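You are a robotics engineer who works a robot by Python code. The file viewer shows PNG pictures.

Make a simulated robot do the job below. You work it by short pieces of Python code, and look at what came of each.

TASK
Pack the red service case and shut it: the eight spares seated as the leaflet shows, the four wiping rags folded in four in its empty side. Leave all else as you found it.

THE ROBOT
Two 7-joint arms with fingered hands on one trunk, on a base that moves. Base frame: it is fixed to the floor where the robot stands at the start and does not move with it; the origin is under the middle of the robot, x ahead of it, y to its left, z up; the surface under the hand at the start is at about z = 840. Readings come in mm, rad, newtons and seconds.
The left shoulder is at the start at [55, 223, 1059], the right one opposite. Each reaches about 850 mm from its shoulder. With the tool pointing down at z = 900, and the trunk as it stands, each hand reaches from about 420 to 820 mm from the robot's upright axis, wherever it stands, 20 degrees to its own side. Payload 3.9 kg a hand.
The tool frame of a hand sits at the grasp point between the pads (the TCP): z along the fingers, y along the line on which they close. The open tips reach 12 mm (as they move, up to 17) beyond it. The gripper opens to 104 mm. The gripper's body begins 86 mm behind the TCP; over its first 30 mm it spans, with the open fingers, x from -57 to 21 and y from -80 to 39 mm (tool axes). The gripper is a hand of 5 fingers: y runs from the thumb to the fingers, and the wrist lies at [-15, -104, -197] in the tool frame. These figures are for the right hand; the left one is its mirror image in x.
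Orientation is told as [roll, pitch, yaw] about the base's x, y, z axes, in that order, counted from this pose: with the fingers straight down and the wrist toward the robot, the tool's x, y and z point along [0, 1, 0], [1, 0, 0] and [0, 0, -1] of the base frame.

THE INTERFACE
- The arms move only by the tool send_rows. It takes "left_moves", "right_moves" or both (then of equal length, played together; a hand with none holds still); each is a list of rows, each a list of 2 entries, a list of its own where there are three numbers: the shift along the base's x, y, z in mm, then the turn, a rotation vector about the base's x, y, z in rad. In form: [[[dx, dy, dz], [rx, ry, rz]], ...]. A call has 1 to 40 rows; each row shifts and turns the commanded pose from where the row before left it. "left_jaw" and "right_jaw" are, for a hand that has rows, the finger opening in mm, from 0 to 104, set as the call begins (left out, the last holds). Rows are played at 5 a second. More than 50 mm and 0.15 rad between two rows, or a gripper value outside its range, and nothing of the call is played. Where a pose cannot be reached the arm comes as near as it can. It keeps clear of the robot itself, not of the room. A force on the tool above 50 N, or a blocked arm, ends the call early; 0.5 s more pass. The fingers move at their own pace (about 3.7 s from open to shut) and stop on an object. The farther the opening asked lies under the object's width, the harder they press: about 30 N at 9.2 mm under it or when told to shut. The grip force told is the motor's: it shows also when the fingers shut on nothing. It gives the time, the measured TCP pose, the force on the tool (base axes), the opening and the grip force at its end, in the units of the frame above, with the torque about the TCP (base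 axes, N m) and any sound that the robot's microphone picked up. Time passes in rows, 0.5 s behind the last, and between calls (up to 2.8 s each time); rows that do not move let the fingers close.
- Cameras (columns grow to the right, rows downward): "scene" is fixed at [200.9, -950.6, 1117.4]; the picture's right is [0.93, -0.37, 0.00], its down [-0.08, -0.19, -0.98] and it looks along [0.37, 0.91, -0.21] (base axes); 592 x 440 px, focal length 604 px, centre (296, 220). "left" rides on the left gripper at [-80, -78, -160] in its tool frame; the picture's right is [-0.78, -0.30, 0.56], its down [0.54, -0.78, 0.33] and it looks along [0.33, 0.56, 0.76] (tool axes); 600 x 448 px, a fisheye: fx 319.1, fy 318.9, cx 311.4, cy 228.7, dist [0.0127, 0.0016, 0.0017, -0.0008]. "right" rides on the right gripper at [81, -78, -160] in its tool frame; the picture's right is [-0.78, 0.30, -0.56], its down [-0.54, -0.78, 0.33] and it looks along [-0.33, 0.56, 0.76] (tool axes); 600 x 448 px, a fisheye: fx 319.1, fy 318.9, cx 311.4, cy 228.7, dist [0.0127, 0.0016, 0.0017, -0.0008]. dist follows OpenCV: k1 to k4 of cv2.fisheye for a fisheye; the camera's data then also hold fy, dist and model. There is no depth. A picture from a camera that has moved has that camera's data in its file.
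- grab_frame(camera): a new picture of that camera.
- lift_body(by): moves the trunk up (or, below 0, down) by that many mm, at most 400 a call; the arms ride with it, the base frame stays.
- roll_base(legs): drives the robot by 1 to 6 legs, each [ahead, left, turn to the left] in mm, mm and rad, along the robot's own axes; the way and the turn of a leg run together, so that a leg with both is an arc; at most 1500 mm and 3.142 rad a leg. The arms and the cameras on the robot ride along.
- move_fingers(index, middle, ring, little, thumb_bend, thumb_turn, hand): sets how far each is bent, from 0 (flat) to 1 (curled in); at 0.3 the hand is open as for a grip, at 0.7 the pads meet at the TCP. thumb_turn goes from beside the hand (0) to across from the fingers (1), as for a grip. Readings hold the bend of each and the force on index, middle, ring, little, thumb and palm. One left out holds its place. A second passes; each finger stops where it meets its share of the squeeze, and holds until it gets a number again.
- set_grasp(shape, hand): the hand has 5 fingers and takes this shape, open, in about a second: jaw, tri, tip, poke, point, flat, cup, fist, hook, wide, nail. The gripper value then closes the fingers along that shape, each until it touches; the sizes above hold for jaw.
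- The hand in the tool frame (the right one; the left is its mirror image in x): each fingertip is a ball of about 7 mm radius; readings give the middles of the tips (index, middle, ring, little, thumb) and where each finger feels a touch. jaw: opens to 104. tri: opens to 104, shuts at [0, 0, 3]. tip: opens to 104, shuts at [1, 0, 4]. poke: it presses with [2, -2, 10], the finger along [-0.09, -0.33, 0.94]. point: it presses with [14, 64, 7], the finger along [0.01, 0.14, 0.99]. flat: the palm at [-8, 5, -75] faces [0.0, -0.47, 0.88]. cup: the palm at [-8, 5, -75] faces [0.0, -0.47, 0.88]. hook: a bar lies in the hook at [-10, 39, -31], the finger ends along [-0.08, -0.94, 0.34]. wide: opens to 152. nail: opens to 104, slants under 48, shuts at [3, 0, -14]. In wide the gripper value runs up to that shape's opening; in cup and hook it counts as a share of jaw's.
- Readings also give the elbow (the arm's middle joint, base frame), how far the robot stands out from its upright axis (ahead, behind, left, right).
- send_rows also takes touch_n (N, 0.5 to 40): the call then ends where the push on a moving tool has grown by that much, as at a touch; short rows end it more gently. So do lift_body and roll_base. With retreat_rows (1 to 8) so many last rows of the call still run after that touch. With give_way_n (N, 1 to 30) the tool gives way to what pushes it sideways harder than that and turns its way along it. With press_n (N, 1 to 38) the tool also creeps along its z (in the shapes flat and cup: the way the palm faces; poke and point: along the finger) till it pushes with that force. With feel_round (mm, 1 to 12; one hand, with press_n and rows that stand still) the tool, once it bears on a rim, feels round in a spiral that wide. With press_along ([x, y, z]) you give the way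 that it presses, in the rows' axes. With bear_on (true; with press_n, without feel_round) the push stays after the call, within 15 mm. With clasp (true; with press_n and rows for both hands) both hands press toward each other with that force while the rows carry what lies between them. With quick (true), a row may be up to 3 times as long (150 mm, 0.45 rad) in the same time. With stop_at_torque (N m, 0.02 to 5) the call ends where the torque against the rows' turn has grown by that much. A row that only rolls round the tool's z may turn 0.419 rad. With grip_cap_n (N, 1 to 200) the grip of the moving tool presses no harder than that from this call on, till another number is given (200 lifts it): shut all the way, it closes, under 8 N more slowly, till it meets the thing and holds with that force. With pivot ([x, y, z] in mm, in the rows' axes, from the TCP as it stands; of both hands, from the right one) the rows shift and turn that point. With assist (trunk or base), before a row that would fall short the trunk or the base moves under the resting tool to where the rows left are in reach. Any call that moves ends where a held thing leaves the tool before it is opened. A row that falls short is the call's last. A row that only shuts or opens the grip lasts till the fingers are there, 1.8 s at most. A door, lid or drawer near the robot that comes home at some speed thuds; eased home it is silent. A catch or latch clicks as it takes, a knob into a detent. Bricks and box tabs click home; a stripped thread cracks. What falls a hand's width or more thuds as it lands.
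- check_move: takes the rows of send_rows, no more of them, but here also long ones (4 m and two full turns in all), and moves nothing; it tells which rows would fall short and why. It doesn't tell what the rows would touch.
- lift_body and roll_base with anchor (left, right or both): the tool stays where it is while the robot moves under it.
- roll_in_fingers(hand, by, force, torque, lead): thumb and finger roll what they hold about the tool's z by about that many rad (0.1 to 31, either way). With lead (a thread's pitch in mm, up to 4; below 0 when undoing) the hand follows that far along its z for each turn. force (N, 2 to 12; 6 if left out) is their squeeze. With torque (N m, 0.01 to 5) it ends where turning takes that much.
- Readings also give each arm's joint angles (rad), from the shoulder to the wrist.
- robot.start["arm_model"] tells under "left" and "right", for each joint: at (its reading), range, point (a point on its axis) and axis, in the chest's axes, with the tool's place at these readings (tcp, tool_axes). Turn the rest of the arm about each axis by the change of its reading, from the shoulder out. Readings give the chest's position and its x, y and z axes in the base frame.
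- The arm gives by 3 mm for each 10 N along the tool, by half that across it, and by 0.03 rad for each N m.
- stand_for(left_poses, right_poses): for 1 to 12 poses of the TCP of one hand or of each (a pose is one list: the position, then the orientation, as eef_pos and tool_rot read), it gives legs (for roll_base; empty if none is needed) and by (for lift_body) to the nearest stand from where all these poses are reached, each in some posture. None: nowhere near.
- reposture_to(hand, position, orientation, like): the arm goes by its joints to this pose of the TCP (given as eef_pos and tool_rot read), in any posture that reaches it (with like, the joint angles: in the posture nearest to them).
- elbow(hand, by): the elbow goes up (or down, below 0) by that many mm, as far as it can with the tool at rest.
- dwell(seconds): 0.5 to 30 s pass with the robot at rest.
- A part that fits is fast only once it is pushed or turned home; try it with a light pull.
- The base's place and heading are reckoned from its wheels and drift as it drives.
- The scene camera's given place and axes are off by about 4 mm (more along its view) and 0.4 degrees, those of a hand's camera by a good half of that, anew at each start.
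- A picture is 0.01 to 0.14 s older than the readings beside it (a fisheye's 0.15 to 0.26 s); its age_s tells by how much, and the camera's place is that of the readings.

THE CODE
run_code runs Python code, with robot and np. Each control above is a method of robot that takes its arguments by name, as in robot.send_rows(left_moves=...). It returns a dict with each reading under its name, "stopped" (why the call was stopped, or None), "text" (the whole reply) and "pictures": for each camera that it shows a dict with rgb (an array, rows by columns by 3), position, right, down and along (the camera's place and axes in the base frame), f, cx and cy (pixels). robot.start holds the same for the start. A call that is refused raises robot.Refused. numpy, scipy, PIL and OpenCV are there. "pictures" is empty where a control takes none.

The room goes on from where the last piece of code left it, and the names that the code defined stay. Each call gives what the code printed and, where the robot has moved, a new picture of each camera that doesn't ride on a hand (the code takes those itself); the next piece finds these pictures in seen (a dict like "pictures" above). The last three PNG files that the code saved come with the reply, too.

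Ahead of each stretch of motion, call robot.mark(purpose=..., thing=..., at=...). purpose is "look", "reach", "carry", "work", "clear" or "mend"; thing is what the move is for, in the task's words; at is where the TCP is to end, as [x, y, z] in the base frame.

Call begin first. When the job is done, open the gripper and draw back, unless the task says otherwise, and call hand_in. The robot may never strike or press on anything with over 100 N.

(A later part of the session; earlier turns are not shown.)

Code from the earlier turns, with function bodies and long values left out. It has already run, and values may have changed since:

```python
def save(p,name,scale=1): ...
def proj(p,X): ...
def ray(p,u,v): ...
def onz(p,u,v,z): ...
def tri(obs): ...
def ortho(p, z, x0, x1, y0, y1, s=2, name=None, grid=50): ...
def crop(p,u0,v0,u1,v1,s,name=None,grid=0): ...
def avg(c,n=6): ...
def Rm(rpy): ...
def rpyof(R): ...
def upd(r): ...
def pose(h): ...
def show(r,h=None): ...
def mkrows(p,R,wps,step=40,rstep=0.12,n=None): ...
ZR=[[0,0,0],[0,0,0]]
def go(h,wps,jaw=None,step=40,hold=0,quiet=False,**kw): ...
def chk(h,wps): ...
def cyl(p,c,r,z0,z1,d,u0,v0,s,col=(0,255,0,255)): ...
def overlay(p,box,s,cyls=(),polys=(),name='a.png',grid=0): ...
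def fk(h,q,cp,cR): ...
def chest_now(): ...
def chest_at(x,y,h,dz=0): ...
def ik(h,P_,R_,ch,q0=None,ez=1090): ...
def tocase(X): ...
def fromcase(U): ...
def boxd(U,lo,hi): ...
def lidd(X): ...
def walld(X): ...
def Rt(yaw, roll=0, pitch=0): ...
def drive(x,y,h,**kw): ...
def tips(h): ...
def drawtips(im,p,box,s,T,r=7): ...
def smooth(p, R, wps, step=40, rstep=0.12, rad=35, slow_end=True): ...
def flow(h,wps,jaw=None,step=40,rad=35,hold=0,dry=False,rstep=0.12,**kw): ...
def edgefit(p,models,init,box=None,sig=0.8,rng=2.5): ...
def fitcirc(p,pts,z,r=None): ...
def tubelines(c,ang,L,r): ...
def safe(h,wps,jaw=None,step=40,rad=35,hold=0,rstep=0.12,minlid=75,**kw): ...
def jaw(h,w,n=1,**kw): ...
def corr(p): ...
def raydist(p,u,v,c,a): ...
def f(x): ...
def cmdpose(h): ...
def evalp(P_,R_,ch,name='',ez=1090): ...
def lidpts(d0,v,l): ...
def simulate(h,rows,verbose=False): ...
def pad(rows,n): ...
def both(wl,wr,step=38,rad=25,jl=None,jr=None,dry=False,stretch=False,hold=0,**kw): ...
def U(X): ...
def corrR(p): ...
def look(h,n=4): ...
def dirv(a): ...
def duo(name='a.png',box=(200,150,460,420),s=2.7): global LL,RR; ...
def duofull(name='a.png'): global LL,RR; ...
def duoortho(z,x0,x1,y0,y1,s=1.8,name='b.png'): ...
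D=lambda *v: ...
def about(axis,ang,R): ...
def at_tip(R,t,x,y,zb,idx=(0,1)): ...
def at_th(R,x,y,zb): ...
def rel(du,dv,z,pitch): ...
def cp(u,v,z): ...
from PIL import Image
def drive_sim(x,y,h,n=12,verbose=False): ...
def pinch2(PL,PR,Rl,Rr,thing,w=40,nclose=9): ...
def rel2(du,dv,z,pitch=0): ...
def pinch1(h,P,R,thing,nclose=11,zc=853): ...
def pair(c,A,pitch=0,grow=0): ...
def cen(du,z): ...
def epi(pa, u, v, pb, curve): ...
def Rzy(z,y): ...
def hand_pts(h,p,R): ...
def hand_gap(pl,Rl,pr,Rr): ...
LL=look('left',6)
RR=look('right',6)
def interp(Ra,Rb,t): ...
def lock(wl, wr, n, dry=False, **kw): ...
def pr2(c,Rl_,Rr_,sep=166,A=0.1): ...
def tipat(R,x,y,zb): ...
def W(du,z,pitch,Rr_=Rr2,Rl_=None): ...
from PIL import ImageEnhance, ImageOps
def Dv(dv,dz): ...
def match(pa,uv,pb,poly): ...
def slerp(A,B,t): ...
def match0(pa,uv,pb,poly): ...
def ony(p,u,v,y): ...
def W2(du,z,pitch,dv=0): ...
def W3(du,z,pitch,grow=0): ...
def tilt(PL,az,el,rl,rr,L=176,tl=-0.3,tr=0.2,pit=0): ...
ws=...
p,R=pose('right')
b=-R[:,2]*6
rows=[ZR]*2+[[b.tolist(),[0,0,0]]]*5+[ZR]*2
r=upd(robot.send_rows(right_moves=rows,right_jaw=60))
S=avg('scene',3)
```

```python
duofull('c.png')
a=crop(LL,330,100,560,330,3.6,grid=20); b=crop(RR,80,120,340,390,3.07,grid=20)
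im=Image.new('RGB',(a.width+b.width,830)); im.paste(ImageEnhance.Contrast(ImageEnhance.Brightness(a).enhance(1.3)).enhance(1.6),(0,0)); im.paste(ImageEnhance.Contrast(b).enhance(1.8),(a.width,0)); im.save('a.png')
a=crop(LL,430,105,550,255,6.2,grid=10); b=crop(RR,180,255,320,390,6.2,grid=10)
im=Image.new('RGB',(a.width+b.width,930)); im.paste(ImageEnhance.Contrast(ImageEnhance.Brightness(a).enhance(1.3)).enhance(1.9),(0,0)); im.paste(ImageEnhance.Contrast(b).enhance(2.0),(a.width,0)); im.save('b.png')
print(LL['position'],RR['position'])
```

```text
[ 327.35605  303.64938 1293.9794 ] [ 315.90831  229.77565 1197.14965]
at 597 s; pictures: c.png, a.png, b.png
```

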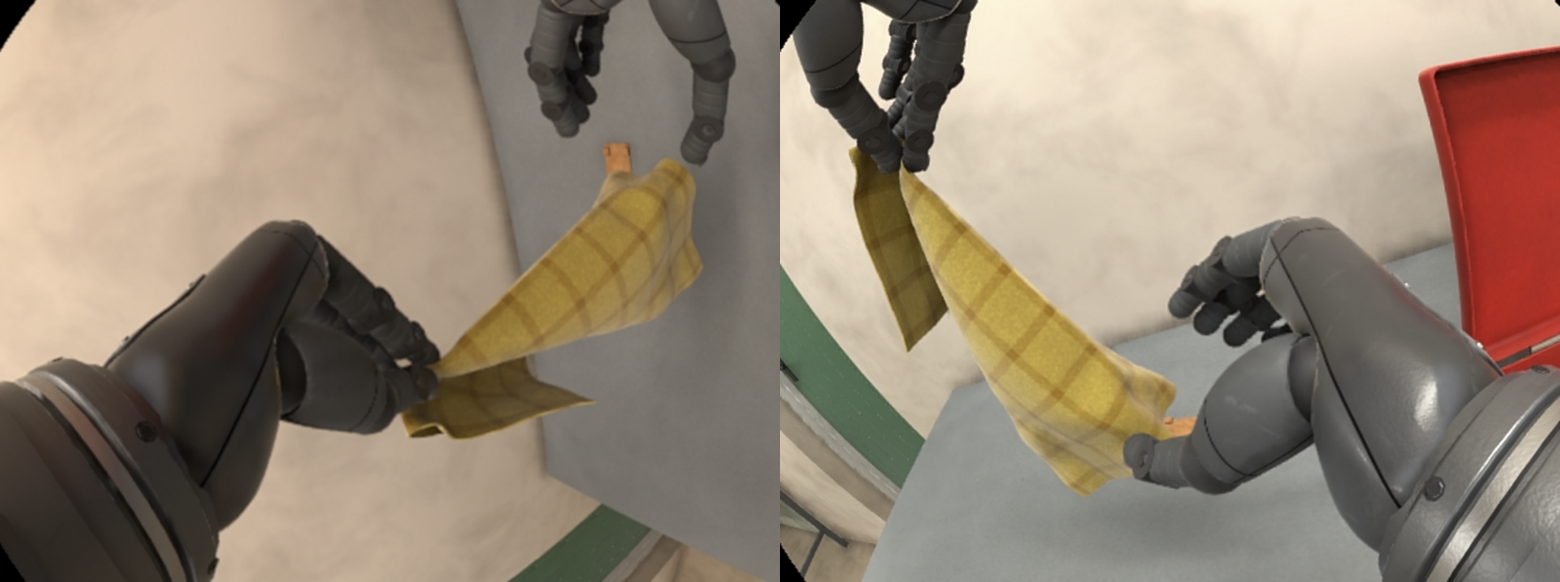

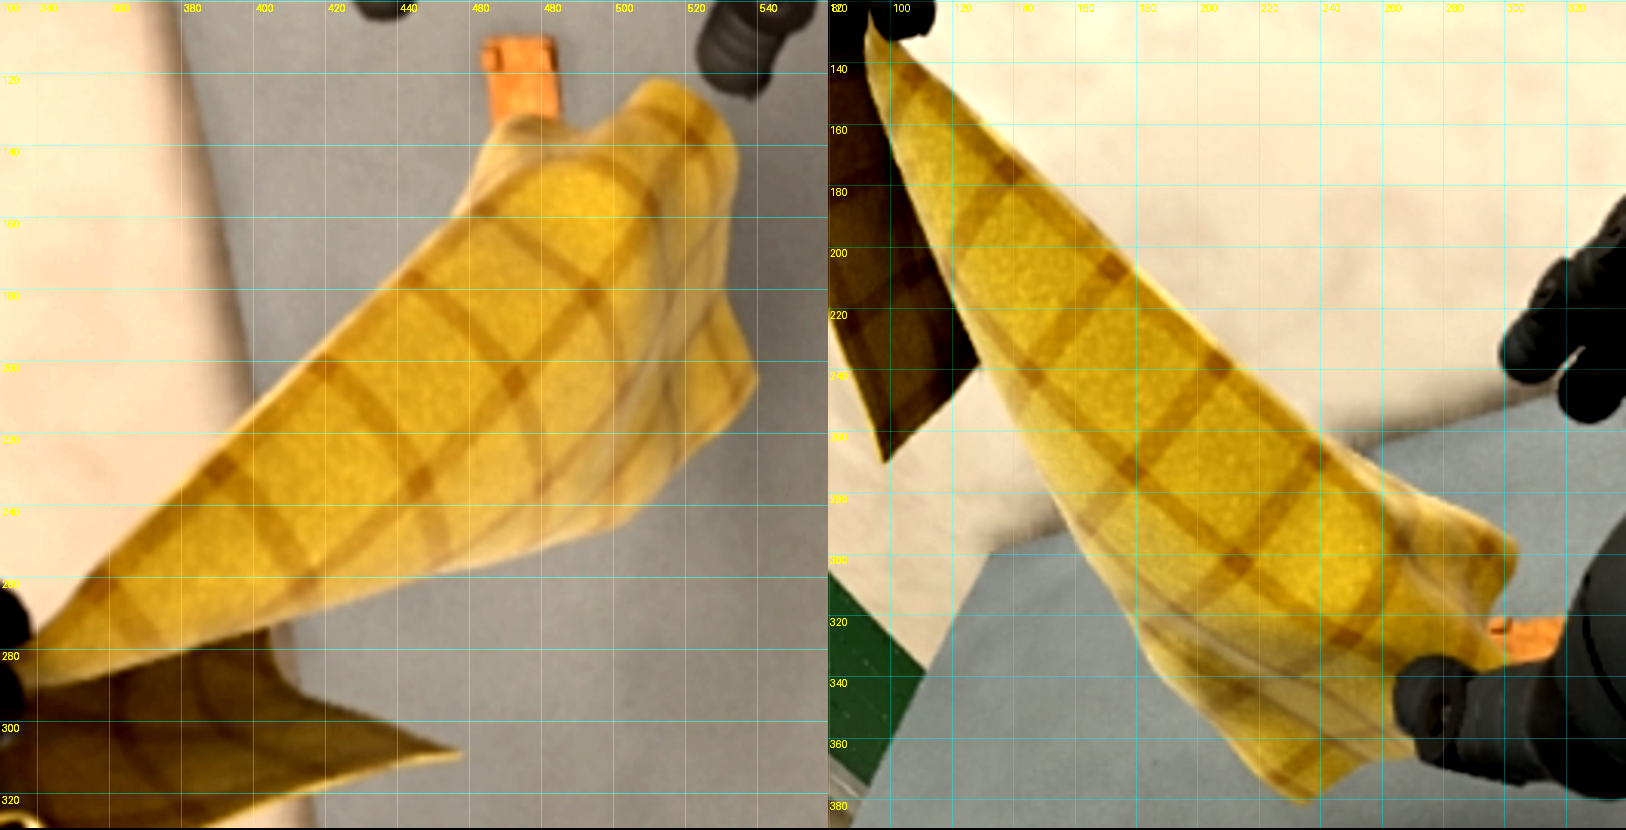

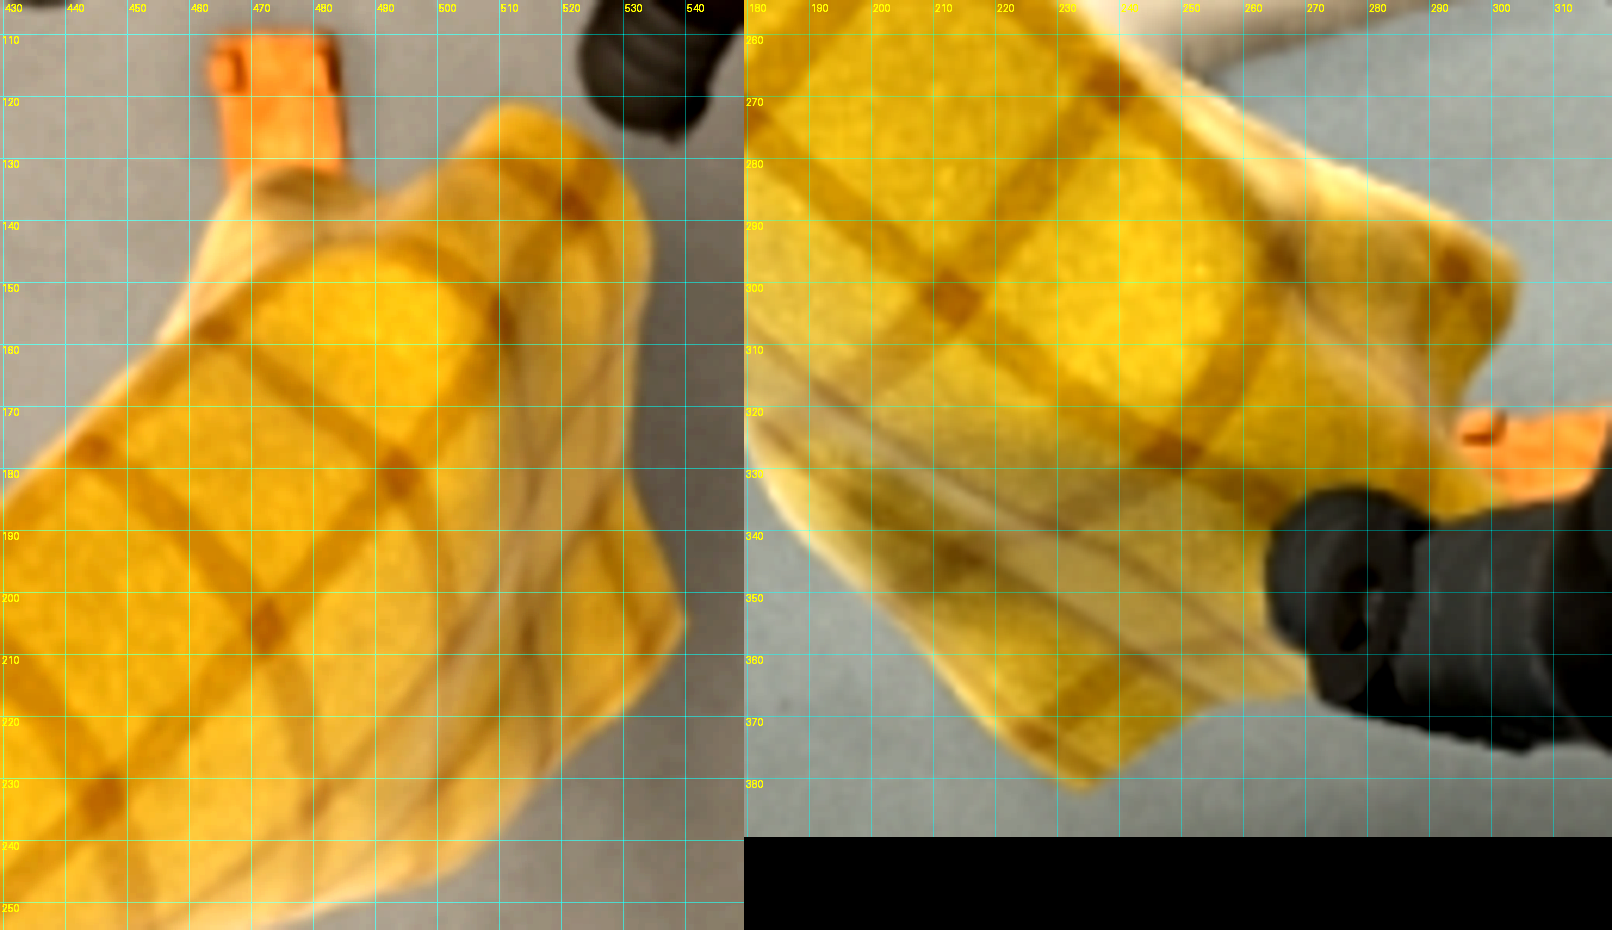

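```python
for nm,l,r_ in(('L4 a',(392,230),(140,175)),('L4 b',(419,201),(173,207)),('L4 c',(444,176),(206,239)),('L4 d',(464,157),(239,268)),('L4 e',(485,143),(266,296)),('L4 f',(476,134),(294,298)),
  ('L3 b',(446,233),(147,242)),('L3 c',(472,205),(178,273)),('L3 d',(494,181),(213,302)),('L3 e',(511,156),(249,328)),('L2 d',(503,208),(198,322)),('L2 e',(515,185),(232,340)),('L1 e',(514,210),(214,344)),('corner',(540,205),(234,382))):
    print(nm,tri([(LL,*l),(RR,*r_)]))
def onpl(p,u,v,k,val):
    d=ray(p,u,v); return (p['position']+d*(val-p['position'][k])/d[k]).round()
print([onpl(LL,522,137,2,z) for z in (1040,1030,1020,1010)])
print([ony(S,209,142,y) for y in (340,360,380)],[ony(S,186,138,y) for y in (320,340)],[ony(S,177,140,y) for y in (340,360)],[ony(S,186,158,y) for y in (400,430)])
crop(S,160,100,230,170,12,'b.png',grid=10)
```

```text
L4 a (array([ 465.4,  377.7, 1170.2]), [[-1.0, -0.8], [-0.7, 1.0]])
L4 b (array([ 465.9,  367.1, 1142.4]), [[-0.0, -0.0], [-0.0, 0.1]])
L4 c (array([ 464.7,  356.3, 1114.5]), [[0.5, 0.3], [0.3, -0.5]])
L4 d (array([ 466.8,  347.8, 1084.5]), [[0.2, 0.2], [0.1, -0.2]])
L4 e (array([ 464. ,  340.1, 1056.3]), [[-0.6, -0.4], [-0.4, 0.7]])
L4 f (array([ 492.4,  337.3, 1022.5]), [[-0.1, -0.1], [-0.1, 0.2]])
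L3 b (array([ 451.8,  390.9, 1131.2]), [[0.8, 0.5], [0.5, -0.8]])
L3 c (array([ 446.5,  377.4, 1105.7]), [[1.1, 0.7], [0.7, -1.2]])
L3 d (array([ 444.4,  365.7, 1077.1]), [[0.4, 0.2], [0.2, -0.4]])
L3 e (array([ 442.2,  350.9, 1049.7]), [[0.6, 0.4], [0.4, -0.7]])
L2 d (array([ 445. ,  392.7, 1058.7]), [[1.0, 0.6], [0.6, -1.1]])
L2 e (array([ 448. ,  380. , 1029.8]), [[0.4, 0.3], [0.2, -0.4]])
L1 e (array([ 452.7,  406.9, 1019.8]), [[0.6, 0.4], [0.3, -0.6]])
corner (array([444.5, 415. , 968. ]), [[0.8, 0.5], [0.5, -0.9]])
[array([ 436.,  336., 1040.]), array([ 441.,  337., 1030.]), array([ 445.,  339., 1020.]), array([ 449.,  340., 1010.])]
[array([ 518.,  340., 1008.]), array([ 523.,  360., 1006.]), array([ 528.,  380., 1005.])] [array([ 465.,  320., 1020.]), array([ 469.,  340., 1018.])] [array([ 449.,  340., 1015.]), array([ 453.,  360., 1013.])] [array([479., 400., 969.]), array([486., 430., 966.])]
at 597 s; pictures: b.png
```

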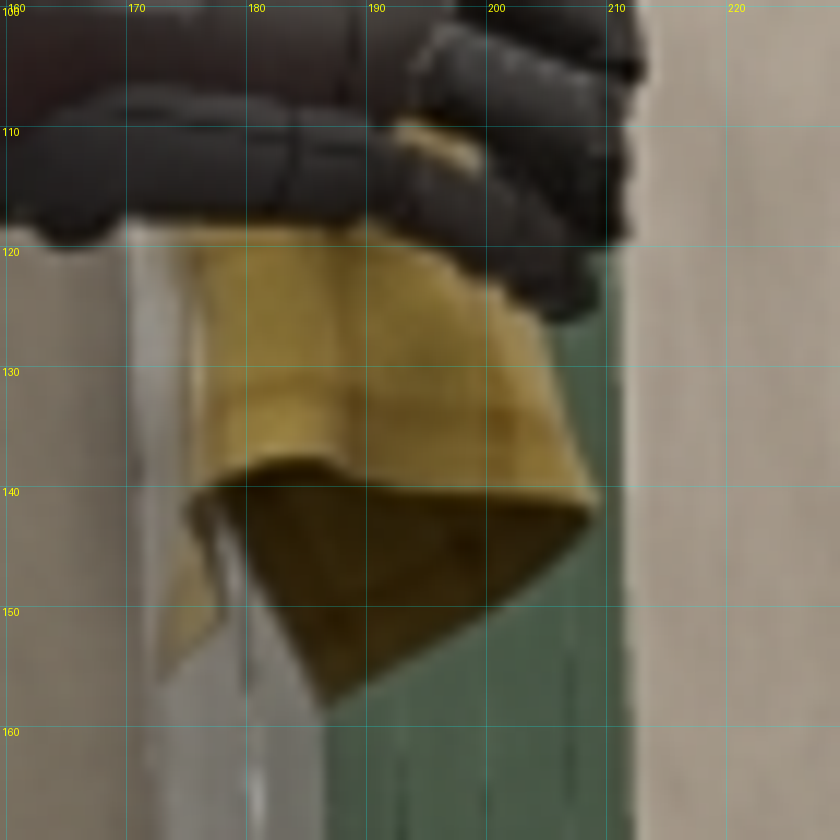

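```python
az,dn=-0.25,0.42
zd=np.r_[dirv(az+np.pi/2)[:2]*np.cos(dn),-np.sin(dn)]; Rg=Rzy(zd,dirv(az))
G=np.array([474,356,1058.])
pl,Rl=pose('left')
wps=[(G-zd*48,Rg),(G,Rg)]
print([round(hand_gap(pl,Rl,*w)) for w in wps]); flow('right',wps,step=10,dry=True)
robot.mark(purpose='mend',thing='yellow wiping rag (take the fold anew)',at=G.tolist())
flow('right',wps,step=10,rad=8,jaw=84,hold=2)
print(tips('right').round())
S=avg('scene',3); duofull('a.png'); crop(S,140,60,250,180,7,'b.png',grid=10)
```

```text
[65, 61]
sim gaps: arm-lid 238 cam-lid 268 hand-lid 166 wall 294; end elbow [267. -62. 988.] [ 1.23  0.24 -0.99  1.75  0.35 -1.12  2.07]
7 every row is in reach
t 598.6 stopped: None
right pos [ 473.9  356.7 1058. ] rot [ 1.152 -0.004 -0.251] F [0.6, -0.9, -1.0] w 84.5 gf 0.0 ff [0.1, 0.1, 0.0, 0.0, 0.0, 0.1]
   q [1.225, 0.237, -0.997, 1.758, 0.342, -1.127, 2.073] elb [266.0, -62.0, 988.0]
  >> right joints allow a turn about the tool's z of: [2.094, -6.283]
[[ 523.  351. 1062.]
 [ 521.  344. 1046.]
 [ 519.  334. 1032.]
 [ 515.  314. 1026.]
 [ 426.  372. 1056.]]
at 599 s; pictures: scene, a.png, b.png
```

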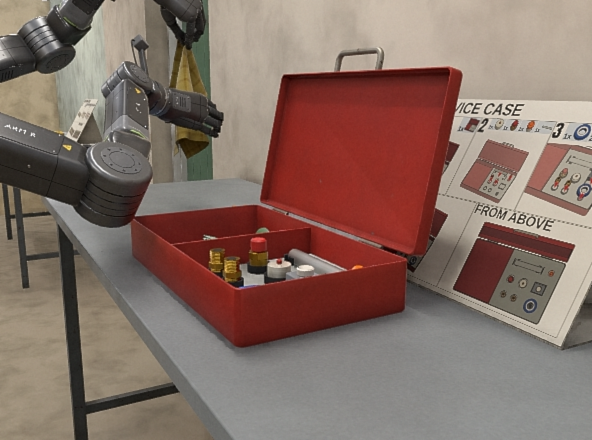

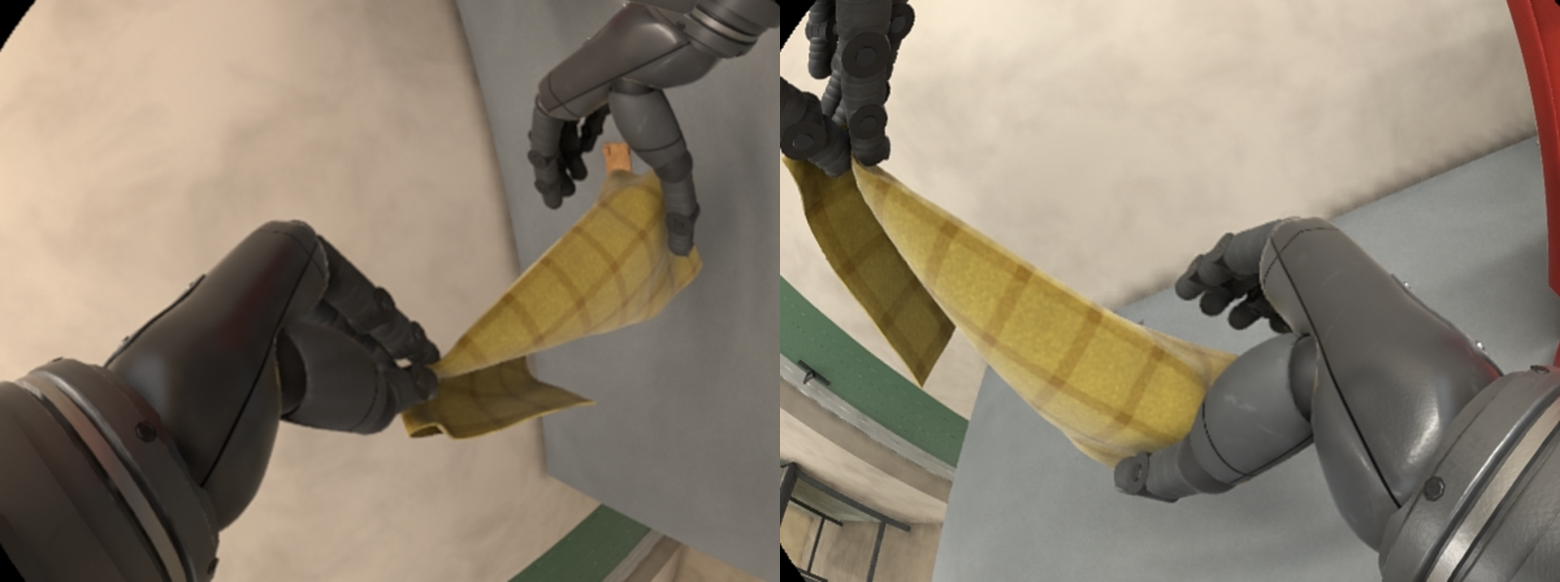

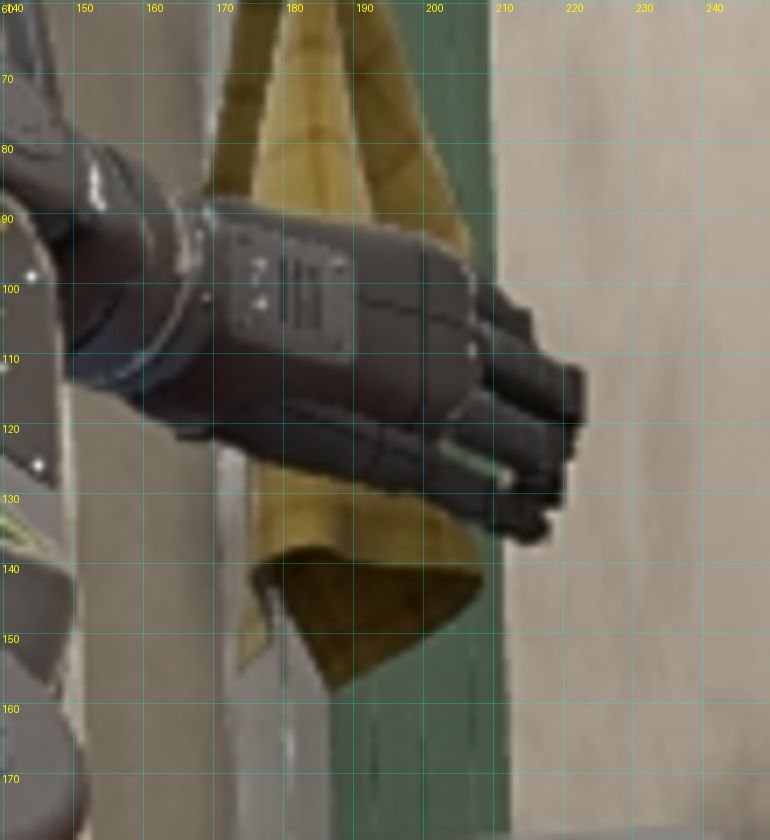

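```python
az,dn=-0.15,0.42
zd=np.r_[dirv(az+np.pi/2)[:2]*np.cos(dn),-np.sin(dn)]; Rg=Rzy(zd,dirv(az))
p,R=pose('right'); G=np.array([473,360,1056.])
rows=mkrows(p,R,[(G,Rg)],2)
print(len(rows))
r=upd(robot.send_rows(right_moves=rows+[ZR]*(16-len(rows)),right_jaw=0,grip_cap_n=25)); show(r,'right')
print(tips('right').round())
S=avg('scene',3); duofull('a.png'); crop(S,140,60,250,180,7,'b.png',grid=10)
```

```text
2
t 602.3 stopped: None
right pos [ 472.7  359.1 1056.3] rot [ 1.15  -0.002 -0.157] F [0.4, -0.7, -1.2] w 0.0 gf 25.2 ff [0.0, 0.1, 0.1, 0.1, 0.0, 0.0]
   q [1.232, 0.265, -0.991, 1.73, 0.452, -1.028, 1.981] elb [266.0, -71.0, 991.0]
  >> right joints allow a turn about the tool's z of: [2.094, -6.283]
[[ 477.  365. 1061.]
 [ 472.  358. 1045.]
 [ 471.  348. 1031.]
 [ 469.  331. 1022.]
 [ 465.  365. 1057.]]
at 603 s; pictures: scene, a.png, b.png
```

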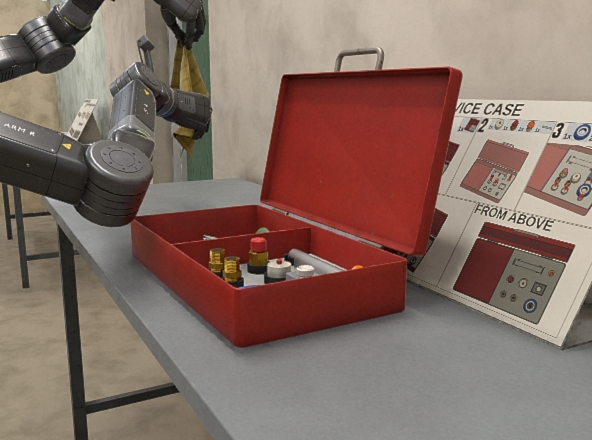

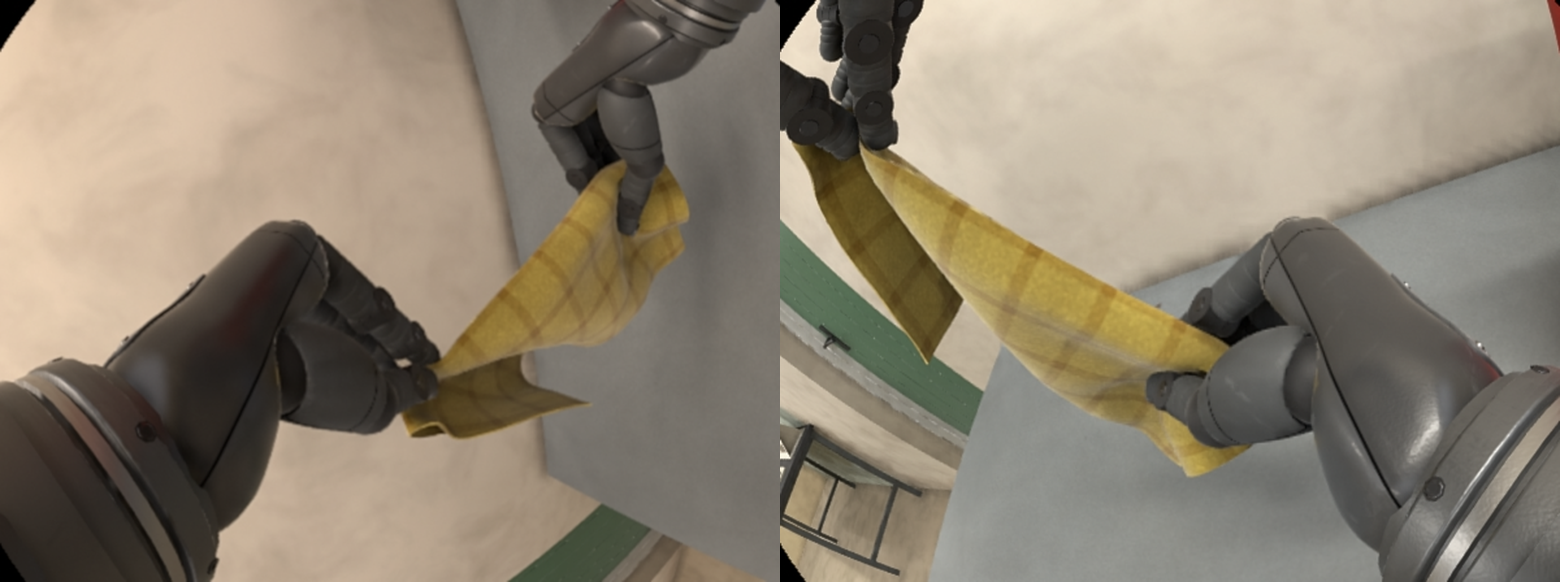

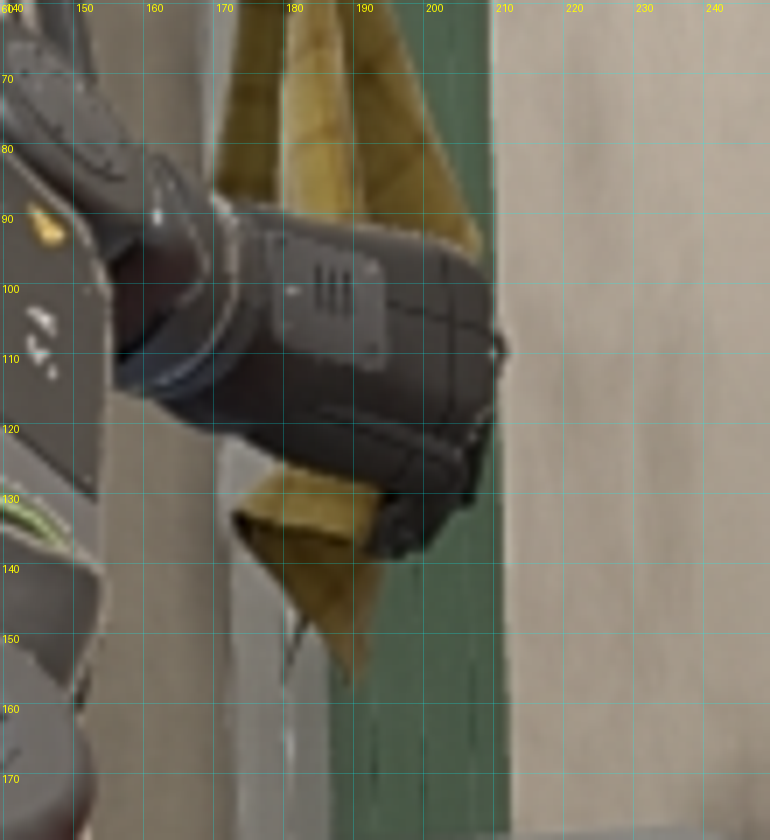

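```python
pl,Rl=pose('left'); pr,Rr=pose('right')
A=0.1; eu=dirv(A); ev=dirv(A+np.pi/2)
RlF=about(ev,-0.05,Rt(A-0.42,-0.08)); RrF=about(ev,-0.05,Rt(A+0.2,0.12))
PLF=np.array([345,378,1016.]); PRF=PLF-ev*166+[0,0,-26]
wl=[];wr=[]
d0=pr-pl; d1=PRF-PLF; L0=np.linalg.norm(d0); print(L0,np.linalg.norm(d1))
for t in (0.25,0.5,0.75,1.0):
    a=pl+(PLF-pl)*t+np.array([15*np.sin(np.pi*t),10*np.sin(np.pi*t),15*np.sin(np.pi*t)])
    d=d0*(1-t)+d1*t; d=d/np.linalg.norm(d)*(L0-2)
    wl.append((a,slerp(Rl,RlF,t))); wr.append((a+d,slerp(Rr,RrF,t)))
    print(a.round(),(a+d).round(),round(hand_gap(*wl[-1],*wr[-1])))
lock(wl,wr,[4,4,4,4],dry=True)
```

```text
169.17366373049907 168.02380783686576
[ 457.  402. 1180.] [ 455.  320. 1034.] 66
[ 428.  399. 1133.] [ 433.  276. 1020.] 61
[ 389.  391. 1078.] [ 401.  239. 1009.] 53
[ 345.  378. 1016.] [361. 214. 990.] 43
16 ok
sim gaps: arm-lid 382 cam-lid 356 hand-lid 257 wall 300; end elbow [ 111.  650. 1037.] [ 1.29  0.77 -0.76  2.09  1.17 -1.6   0.65]
sim gaps: arm-lid 226 cam-lid 261 hand-lid 150 wall 298; end elbow [ 274. -146. 1094.] [ 1.57  0.52 -1.25  2.07  0.98 -1.58  1.31]
at 603 s; pictures: scene
```

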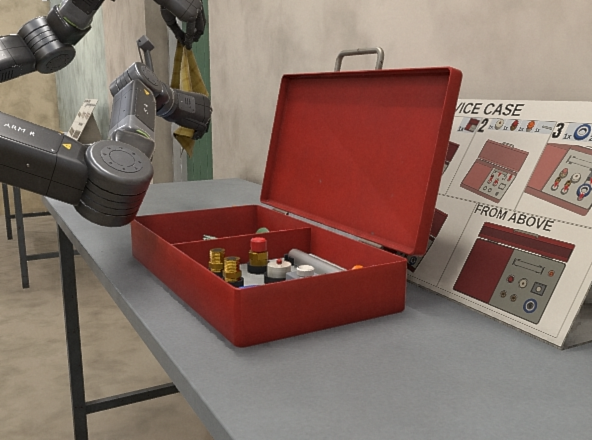

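```python
robot.mark(purpose='work',thing='yellow wiping rag (first fold: level)',at=PLF.tolist())
lock(wl,wr,[4,4,4,4],hold=2)
S=avg('scene',3); duofull('a.png'); crop(S,80,100,220,240,6,'b.png',grid=20)
```

```text
t 607.0 stopped: None
left pos [ 344.1  378.3 1015.5] rot [-0.063 -0.045 -0.325] F [0.2, -0.9, -0.5] w 0.0 gf 24.8 ff [0.1, 0.0, 0.1, 0.0, 0.0, 0.0]
   q [1.283, 0.778, -0.761, 2.089, 1.178, -1.588, 0.642] elb [108.0, 651.0, 1038.0]
right pos [361.9 214.  990.8] rot [ 0.105 -0.044  0.3  ] F [0.1, -0.1, -0.6] w 0.0 gf 25.0 ff [0.0, 0.0, 0.0, 0.0, 0.0, 0.0]
   q [1.588, 0.515, -1.26, 2.065, 0.99, -1.581, 1.316] elb [274.0, -145.0, 1099.0]
  >> left joints allow a turn about the tool's z of: [3.316, -2.793]
  >> right joints allow a turn about the tool's z of: [2.443, -3.84]
at 608 s; pictures: scene, a.png, b.png
```

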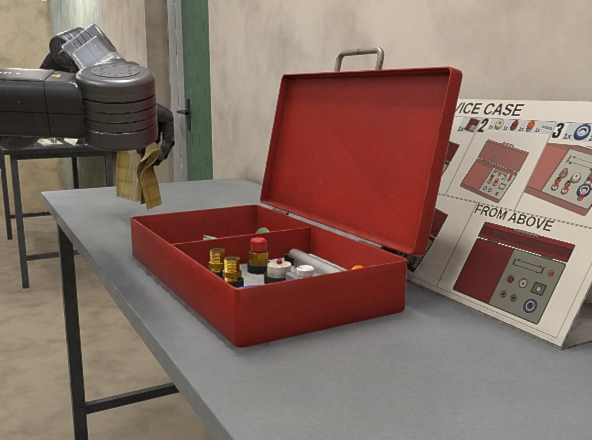

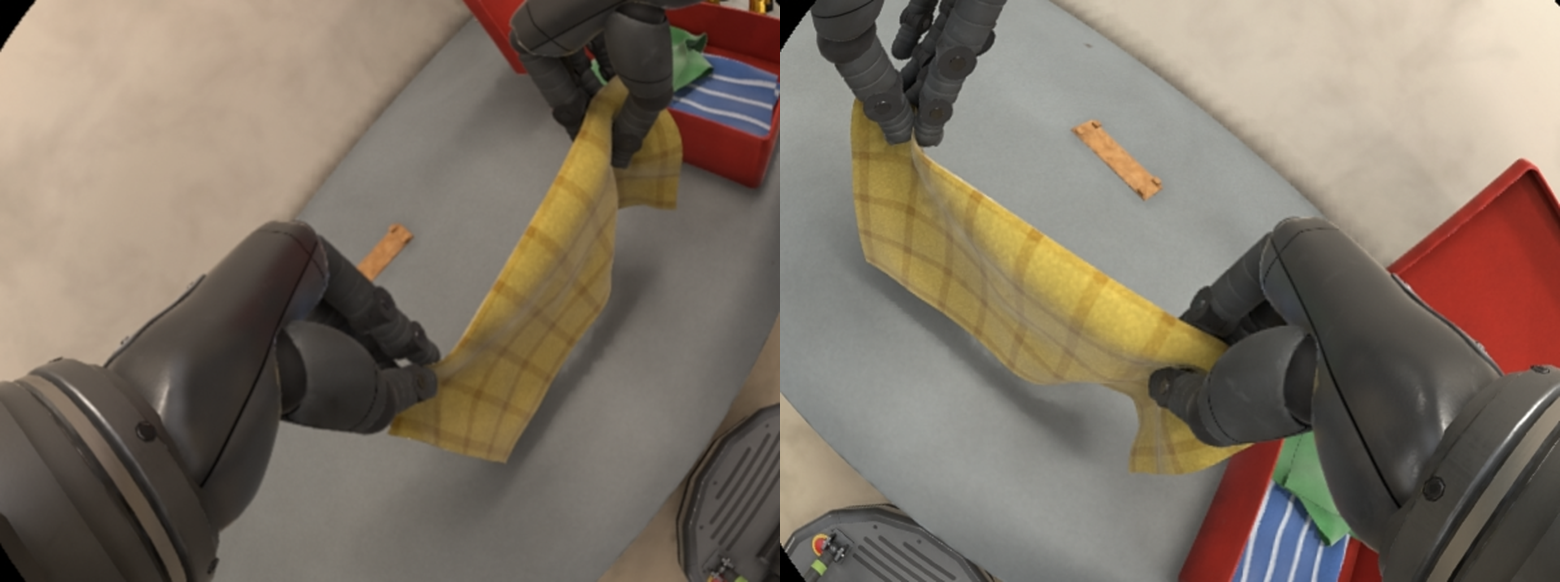

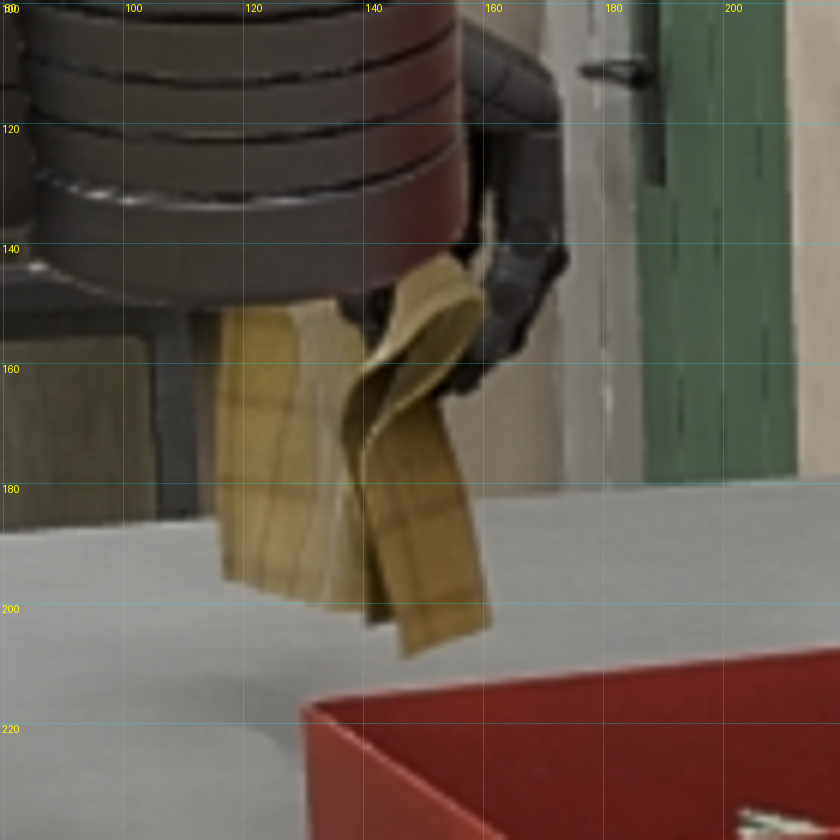

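```python
pl,Rl=pose('left'); pr,Rr=pose('right')
Ls=[(10,990,0.0),(45,965,0.05),(100,940,0.12),(145,905,0.2),(180,870,0.22)]
Rs=[(8,964,0.0),(40,941,0.05),(88,920,0.15),(126,890,0.25),(154,868,0.3)]
wl=[(np.r_[(pl+eu*du)[:2],z],about(ev,pt,Rt(A-0.4,-0.06))) for du,z,pt in Ls]
wr=[(np.r_[(pr+eu*du-ev*1)[:2],z],about(ev,pt,Rt(A+0.5,0.08))) for du,z,pt in Rs]
print([(round(hand_gap(*a,*b)),round(np.linalg.norm(a[0]-b[0]))) for a,b in zip(wl,wr)])
lock(wl,wr,[3,3,4,4,4],dry=True)
robot.mark(purpose='work',thing='yellow wiping rag (first fold: lay down)',at=wl[-1][0].tolist())
lock(wl,wr,[3,3,4,4,4],hold=1)
duofull('a.png'); duoortho(846,340,580,140,470,1.9,'b.png')
```

```text
[(63, 169), (63, 168), (62, 168), (61, 168), (61, 169)]
18 ok
sim gaps: arm-lid 321 cam-lid 249 hand-lid 250 wall 221; end elbow [ 191.  542. 1022.] [ 1.33  0.36 -0.94  1.    1.12 -1.35  0.1 ]
sim gaps: arm-lid 51 cam-lid 158 hand-lid 44 wall 247; end elbow [ 286.  -56. 1055.] [ 1.46  0.24 -1.26  0.97  1.37 -1.24  0.28]
t 611.9 stopped: None
left pos [523.3 395.8 870.2] rot [-0.143  0.194 -0.311] F [0.3, -2.8, -0.6] w 0.0 gf 24.9 ff [0.0, 0.1, 0.0, 0.0, 0.1, 0.1]
   q [1.321, 0.374, -0.935, 1.03, 1.119, -1.346, 0.11] elb [188.0, 544.0, 1021.0]
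right pos [514.7 228.1 867.7] rot [0.232 0.255 0.621] F [0.2, 2.1, -0.6] w 0.0 gf 24.9 ff [0.0, 0.0, 0.1, 0.0, 0.0, 0.0]
   q [1.452, 0.251, -1.257, 1.0, 1.363, -1.244, 0.298] elb [286.0, -62.0, 1053.0]
  >> left joints allow a turn about the tool's z of: [0.698, -1.571]
  >> right joints allow a turn about the tool's z of: [1.396, -0.698]
at 612 s; pictures: scene, a.png, b.png
```

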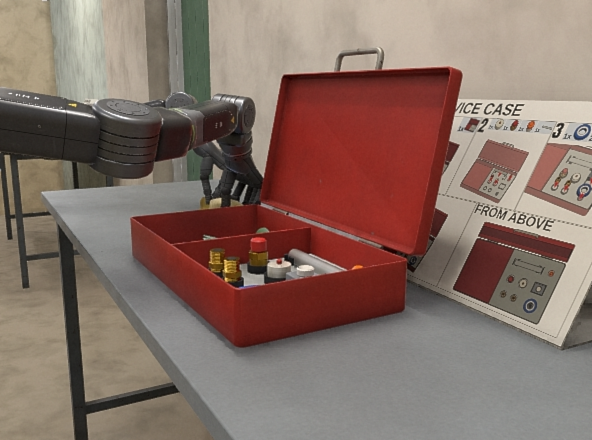

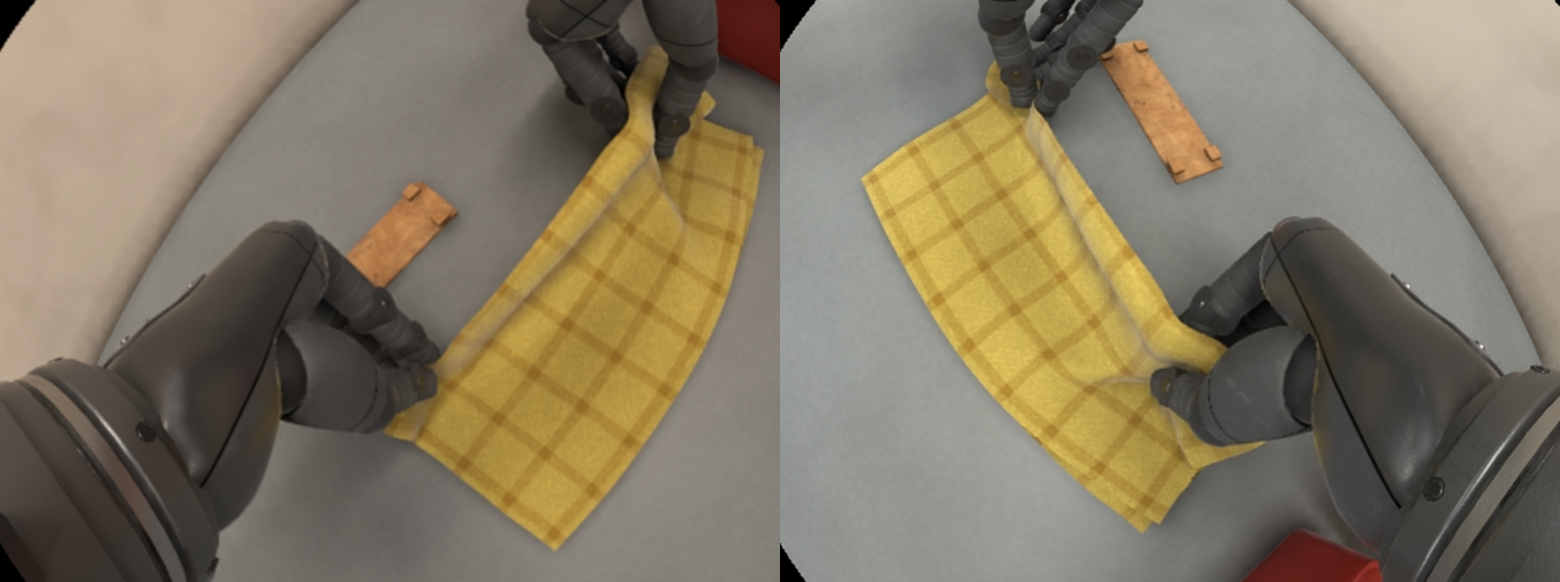

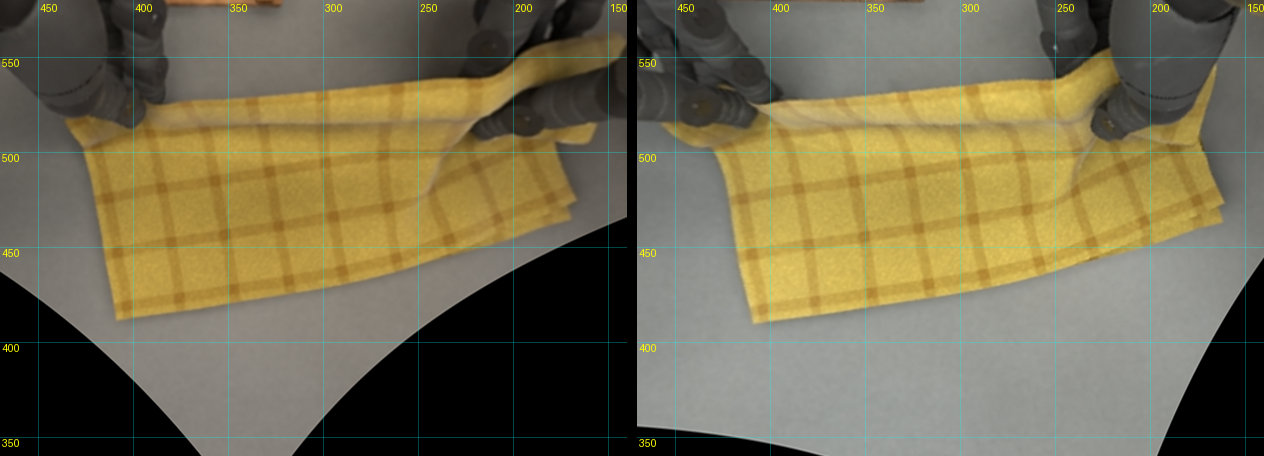

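```python
pl,Rl=pose('left'); pr,Rr=pose('right')
e2=dirv(0.22)
wl=[(pl+e2*6+[0,0,-2],Rl),(pl+e2*12+[0,0,-2],Rl),(pl+e2*14+[0,0,30],Rl)]
wr=[(pr+e2*22+[0,0,0],about(ev,0.18,Rt(0.45,0.04))),(pr+e2*58+[0,0,2],about(ev,0.02,Rt(0.3,0.0))),(pr+e2*66+[0,0,36],about(ev,0.0,Rt(0.3,0.0)))]
print([round(hand_gap(*a,*b)) for a,b in zip(wl,wr)])
lock(wl,wr,[4,4,3],dry=True)
```

```text
[37, 13, 12]
11 ok
sim gaps: arm-lid 319 cam-lid 246 hand-lid 251 wall 208; end elbow [ 202.  533. 1042.] [ 1.4   0.33 -0.93  0.92  1.13 -1.38  0.06]
sim gaps: arm-lid 57 cam-lid 163 hand-lid 47 wall 192; end elbow [ 292.  -36. 1079.] [ 1.54  0.18 -1.37  1.02  0.97 -1.15  0.72]
at 612 s; pictures: scene
```

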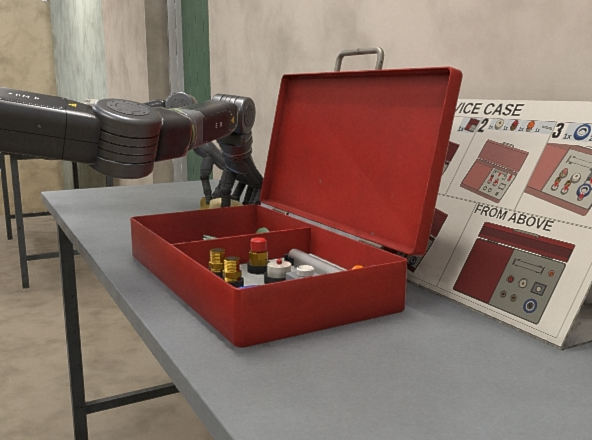

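```python
Rl2=about(eu,-0.15,Rl)
wl=[(pl+e2*1,Rl),(pl+e2*6+[0,0,-2],about(eu,-0.06,Rl)),(pl+e2*12+[0,0,-1],Rl2),(pl+e2*14+[0,5,30],Rl2)]
wr=[(pr+e2*2,Rr),(pr+e2*24+[0,0,0],about(ev,0.2,Rt(0.52,0.08))),(pr+e2*58+[0,0,2],about(ev,0.05,Rt(0.42,0.08))),(pr+e2*66+[0,0,36],about(ev,0.0,Rt(0.42,0.08)))]
print([round(hand_gap(*a,*b)) for a,b in zip(wl,wr)])
lock(wl,wr,[2,4,4,3],dry=True)
robot.mark(purpose='clear',thing='yellow wiping rag',at=wr[-1][0].tolist())
lock(wl,wr,[2,4,4,3],left_jaw=50,right_jaw=52,hold=1)
duofull('a.png'); duoortho(846,380,620,140,470,1.9,'b.png')
```

```text
[62, 61, 66, 71]
13 ok
sim gaps: arm-lid 320 cam-lid 248 hand-lid 251 wall 207; end elbow [ 194.  545. 1031.] [ 1.35  0.36 -0.85  0.91  1.23 -1.33  0.01]
sim gaps: arm-lid 49 cam-lid 157 hand-lid 42 wall 191; end elbow [ 291.  -49. 1072.] [ 1.52  0.22 -1.32  1.01  1.09 -1.07  0.54]
t 615.5 stopped: None
left pos [536.8 403.5 900. ] rot [-0.288  0.136 -0.335] F [0.3, -0.7, -0.8] w 49.8 gf 0.1 ff [0.0, 0.1, 0.1, 0.1, 0.1, 0.0]
   q [1.351, 0.365, -0.834, 0.913, 1.234, -1.344, 0.005] elb [192.0, 544.0, 1031.0]
right pos [579.7 242.8 903.8] rot [0.079 0.005 0.421] F [0.2, -0.3, -0.8] w 51.8 gf 0.0 ff [0.1, 0.1, 0.0, 0.1, 0.1, 0.1]
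   q [1.529, 0.218, -1.333, 1.007, 1.101, -1.073, 0.548] elb [290.0, -50.0, 1075.0]
  >> left joints allow a turn about the tool's z of: [0.524, -1.571]
  >> right joints allow a turn about the tool's z of: [1.222, -0.873]
at 616 s; pictures: scene, a.png, b.png
```

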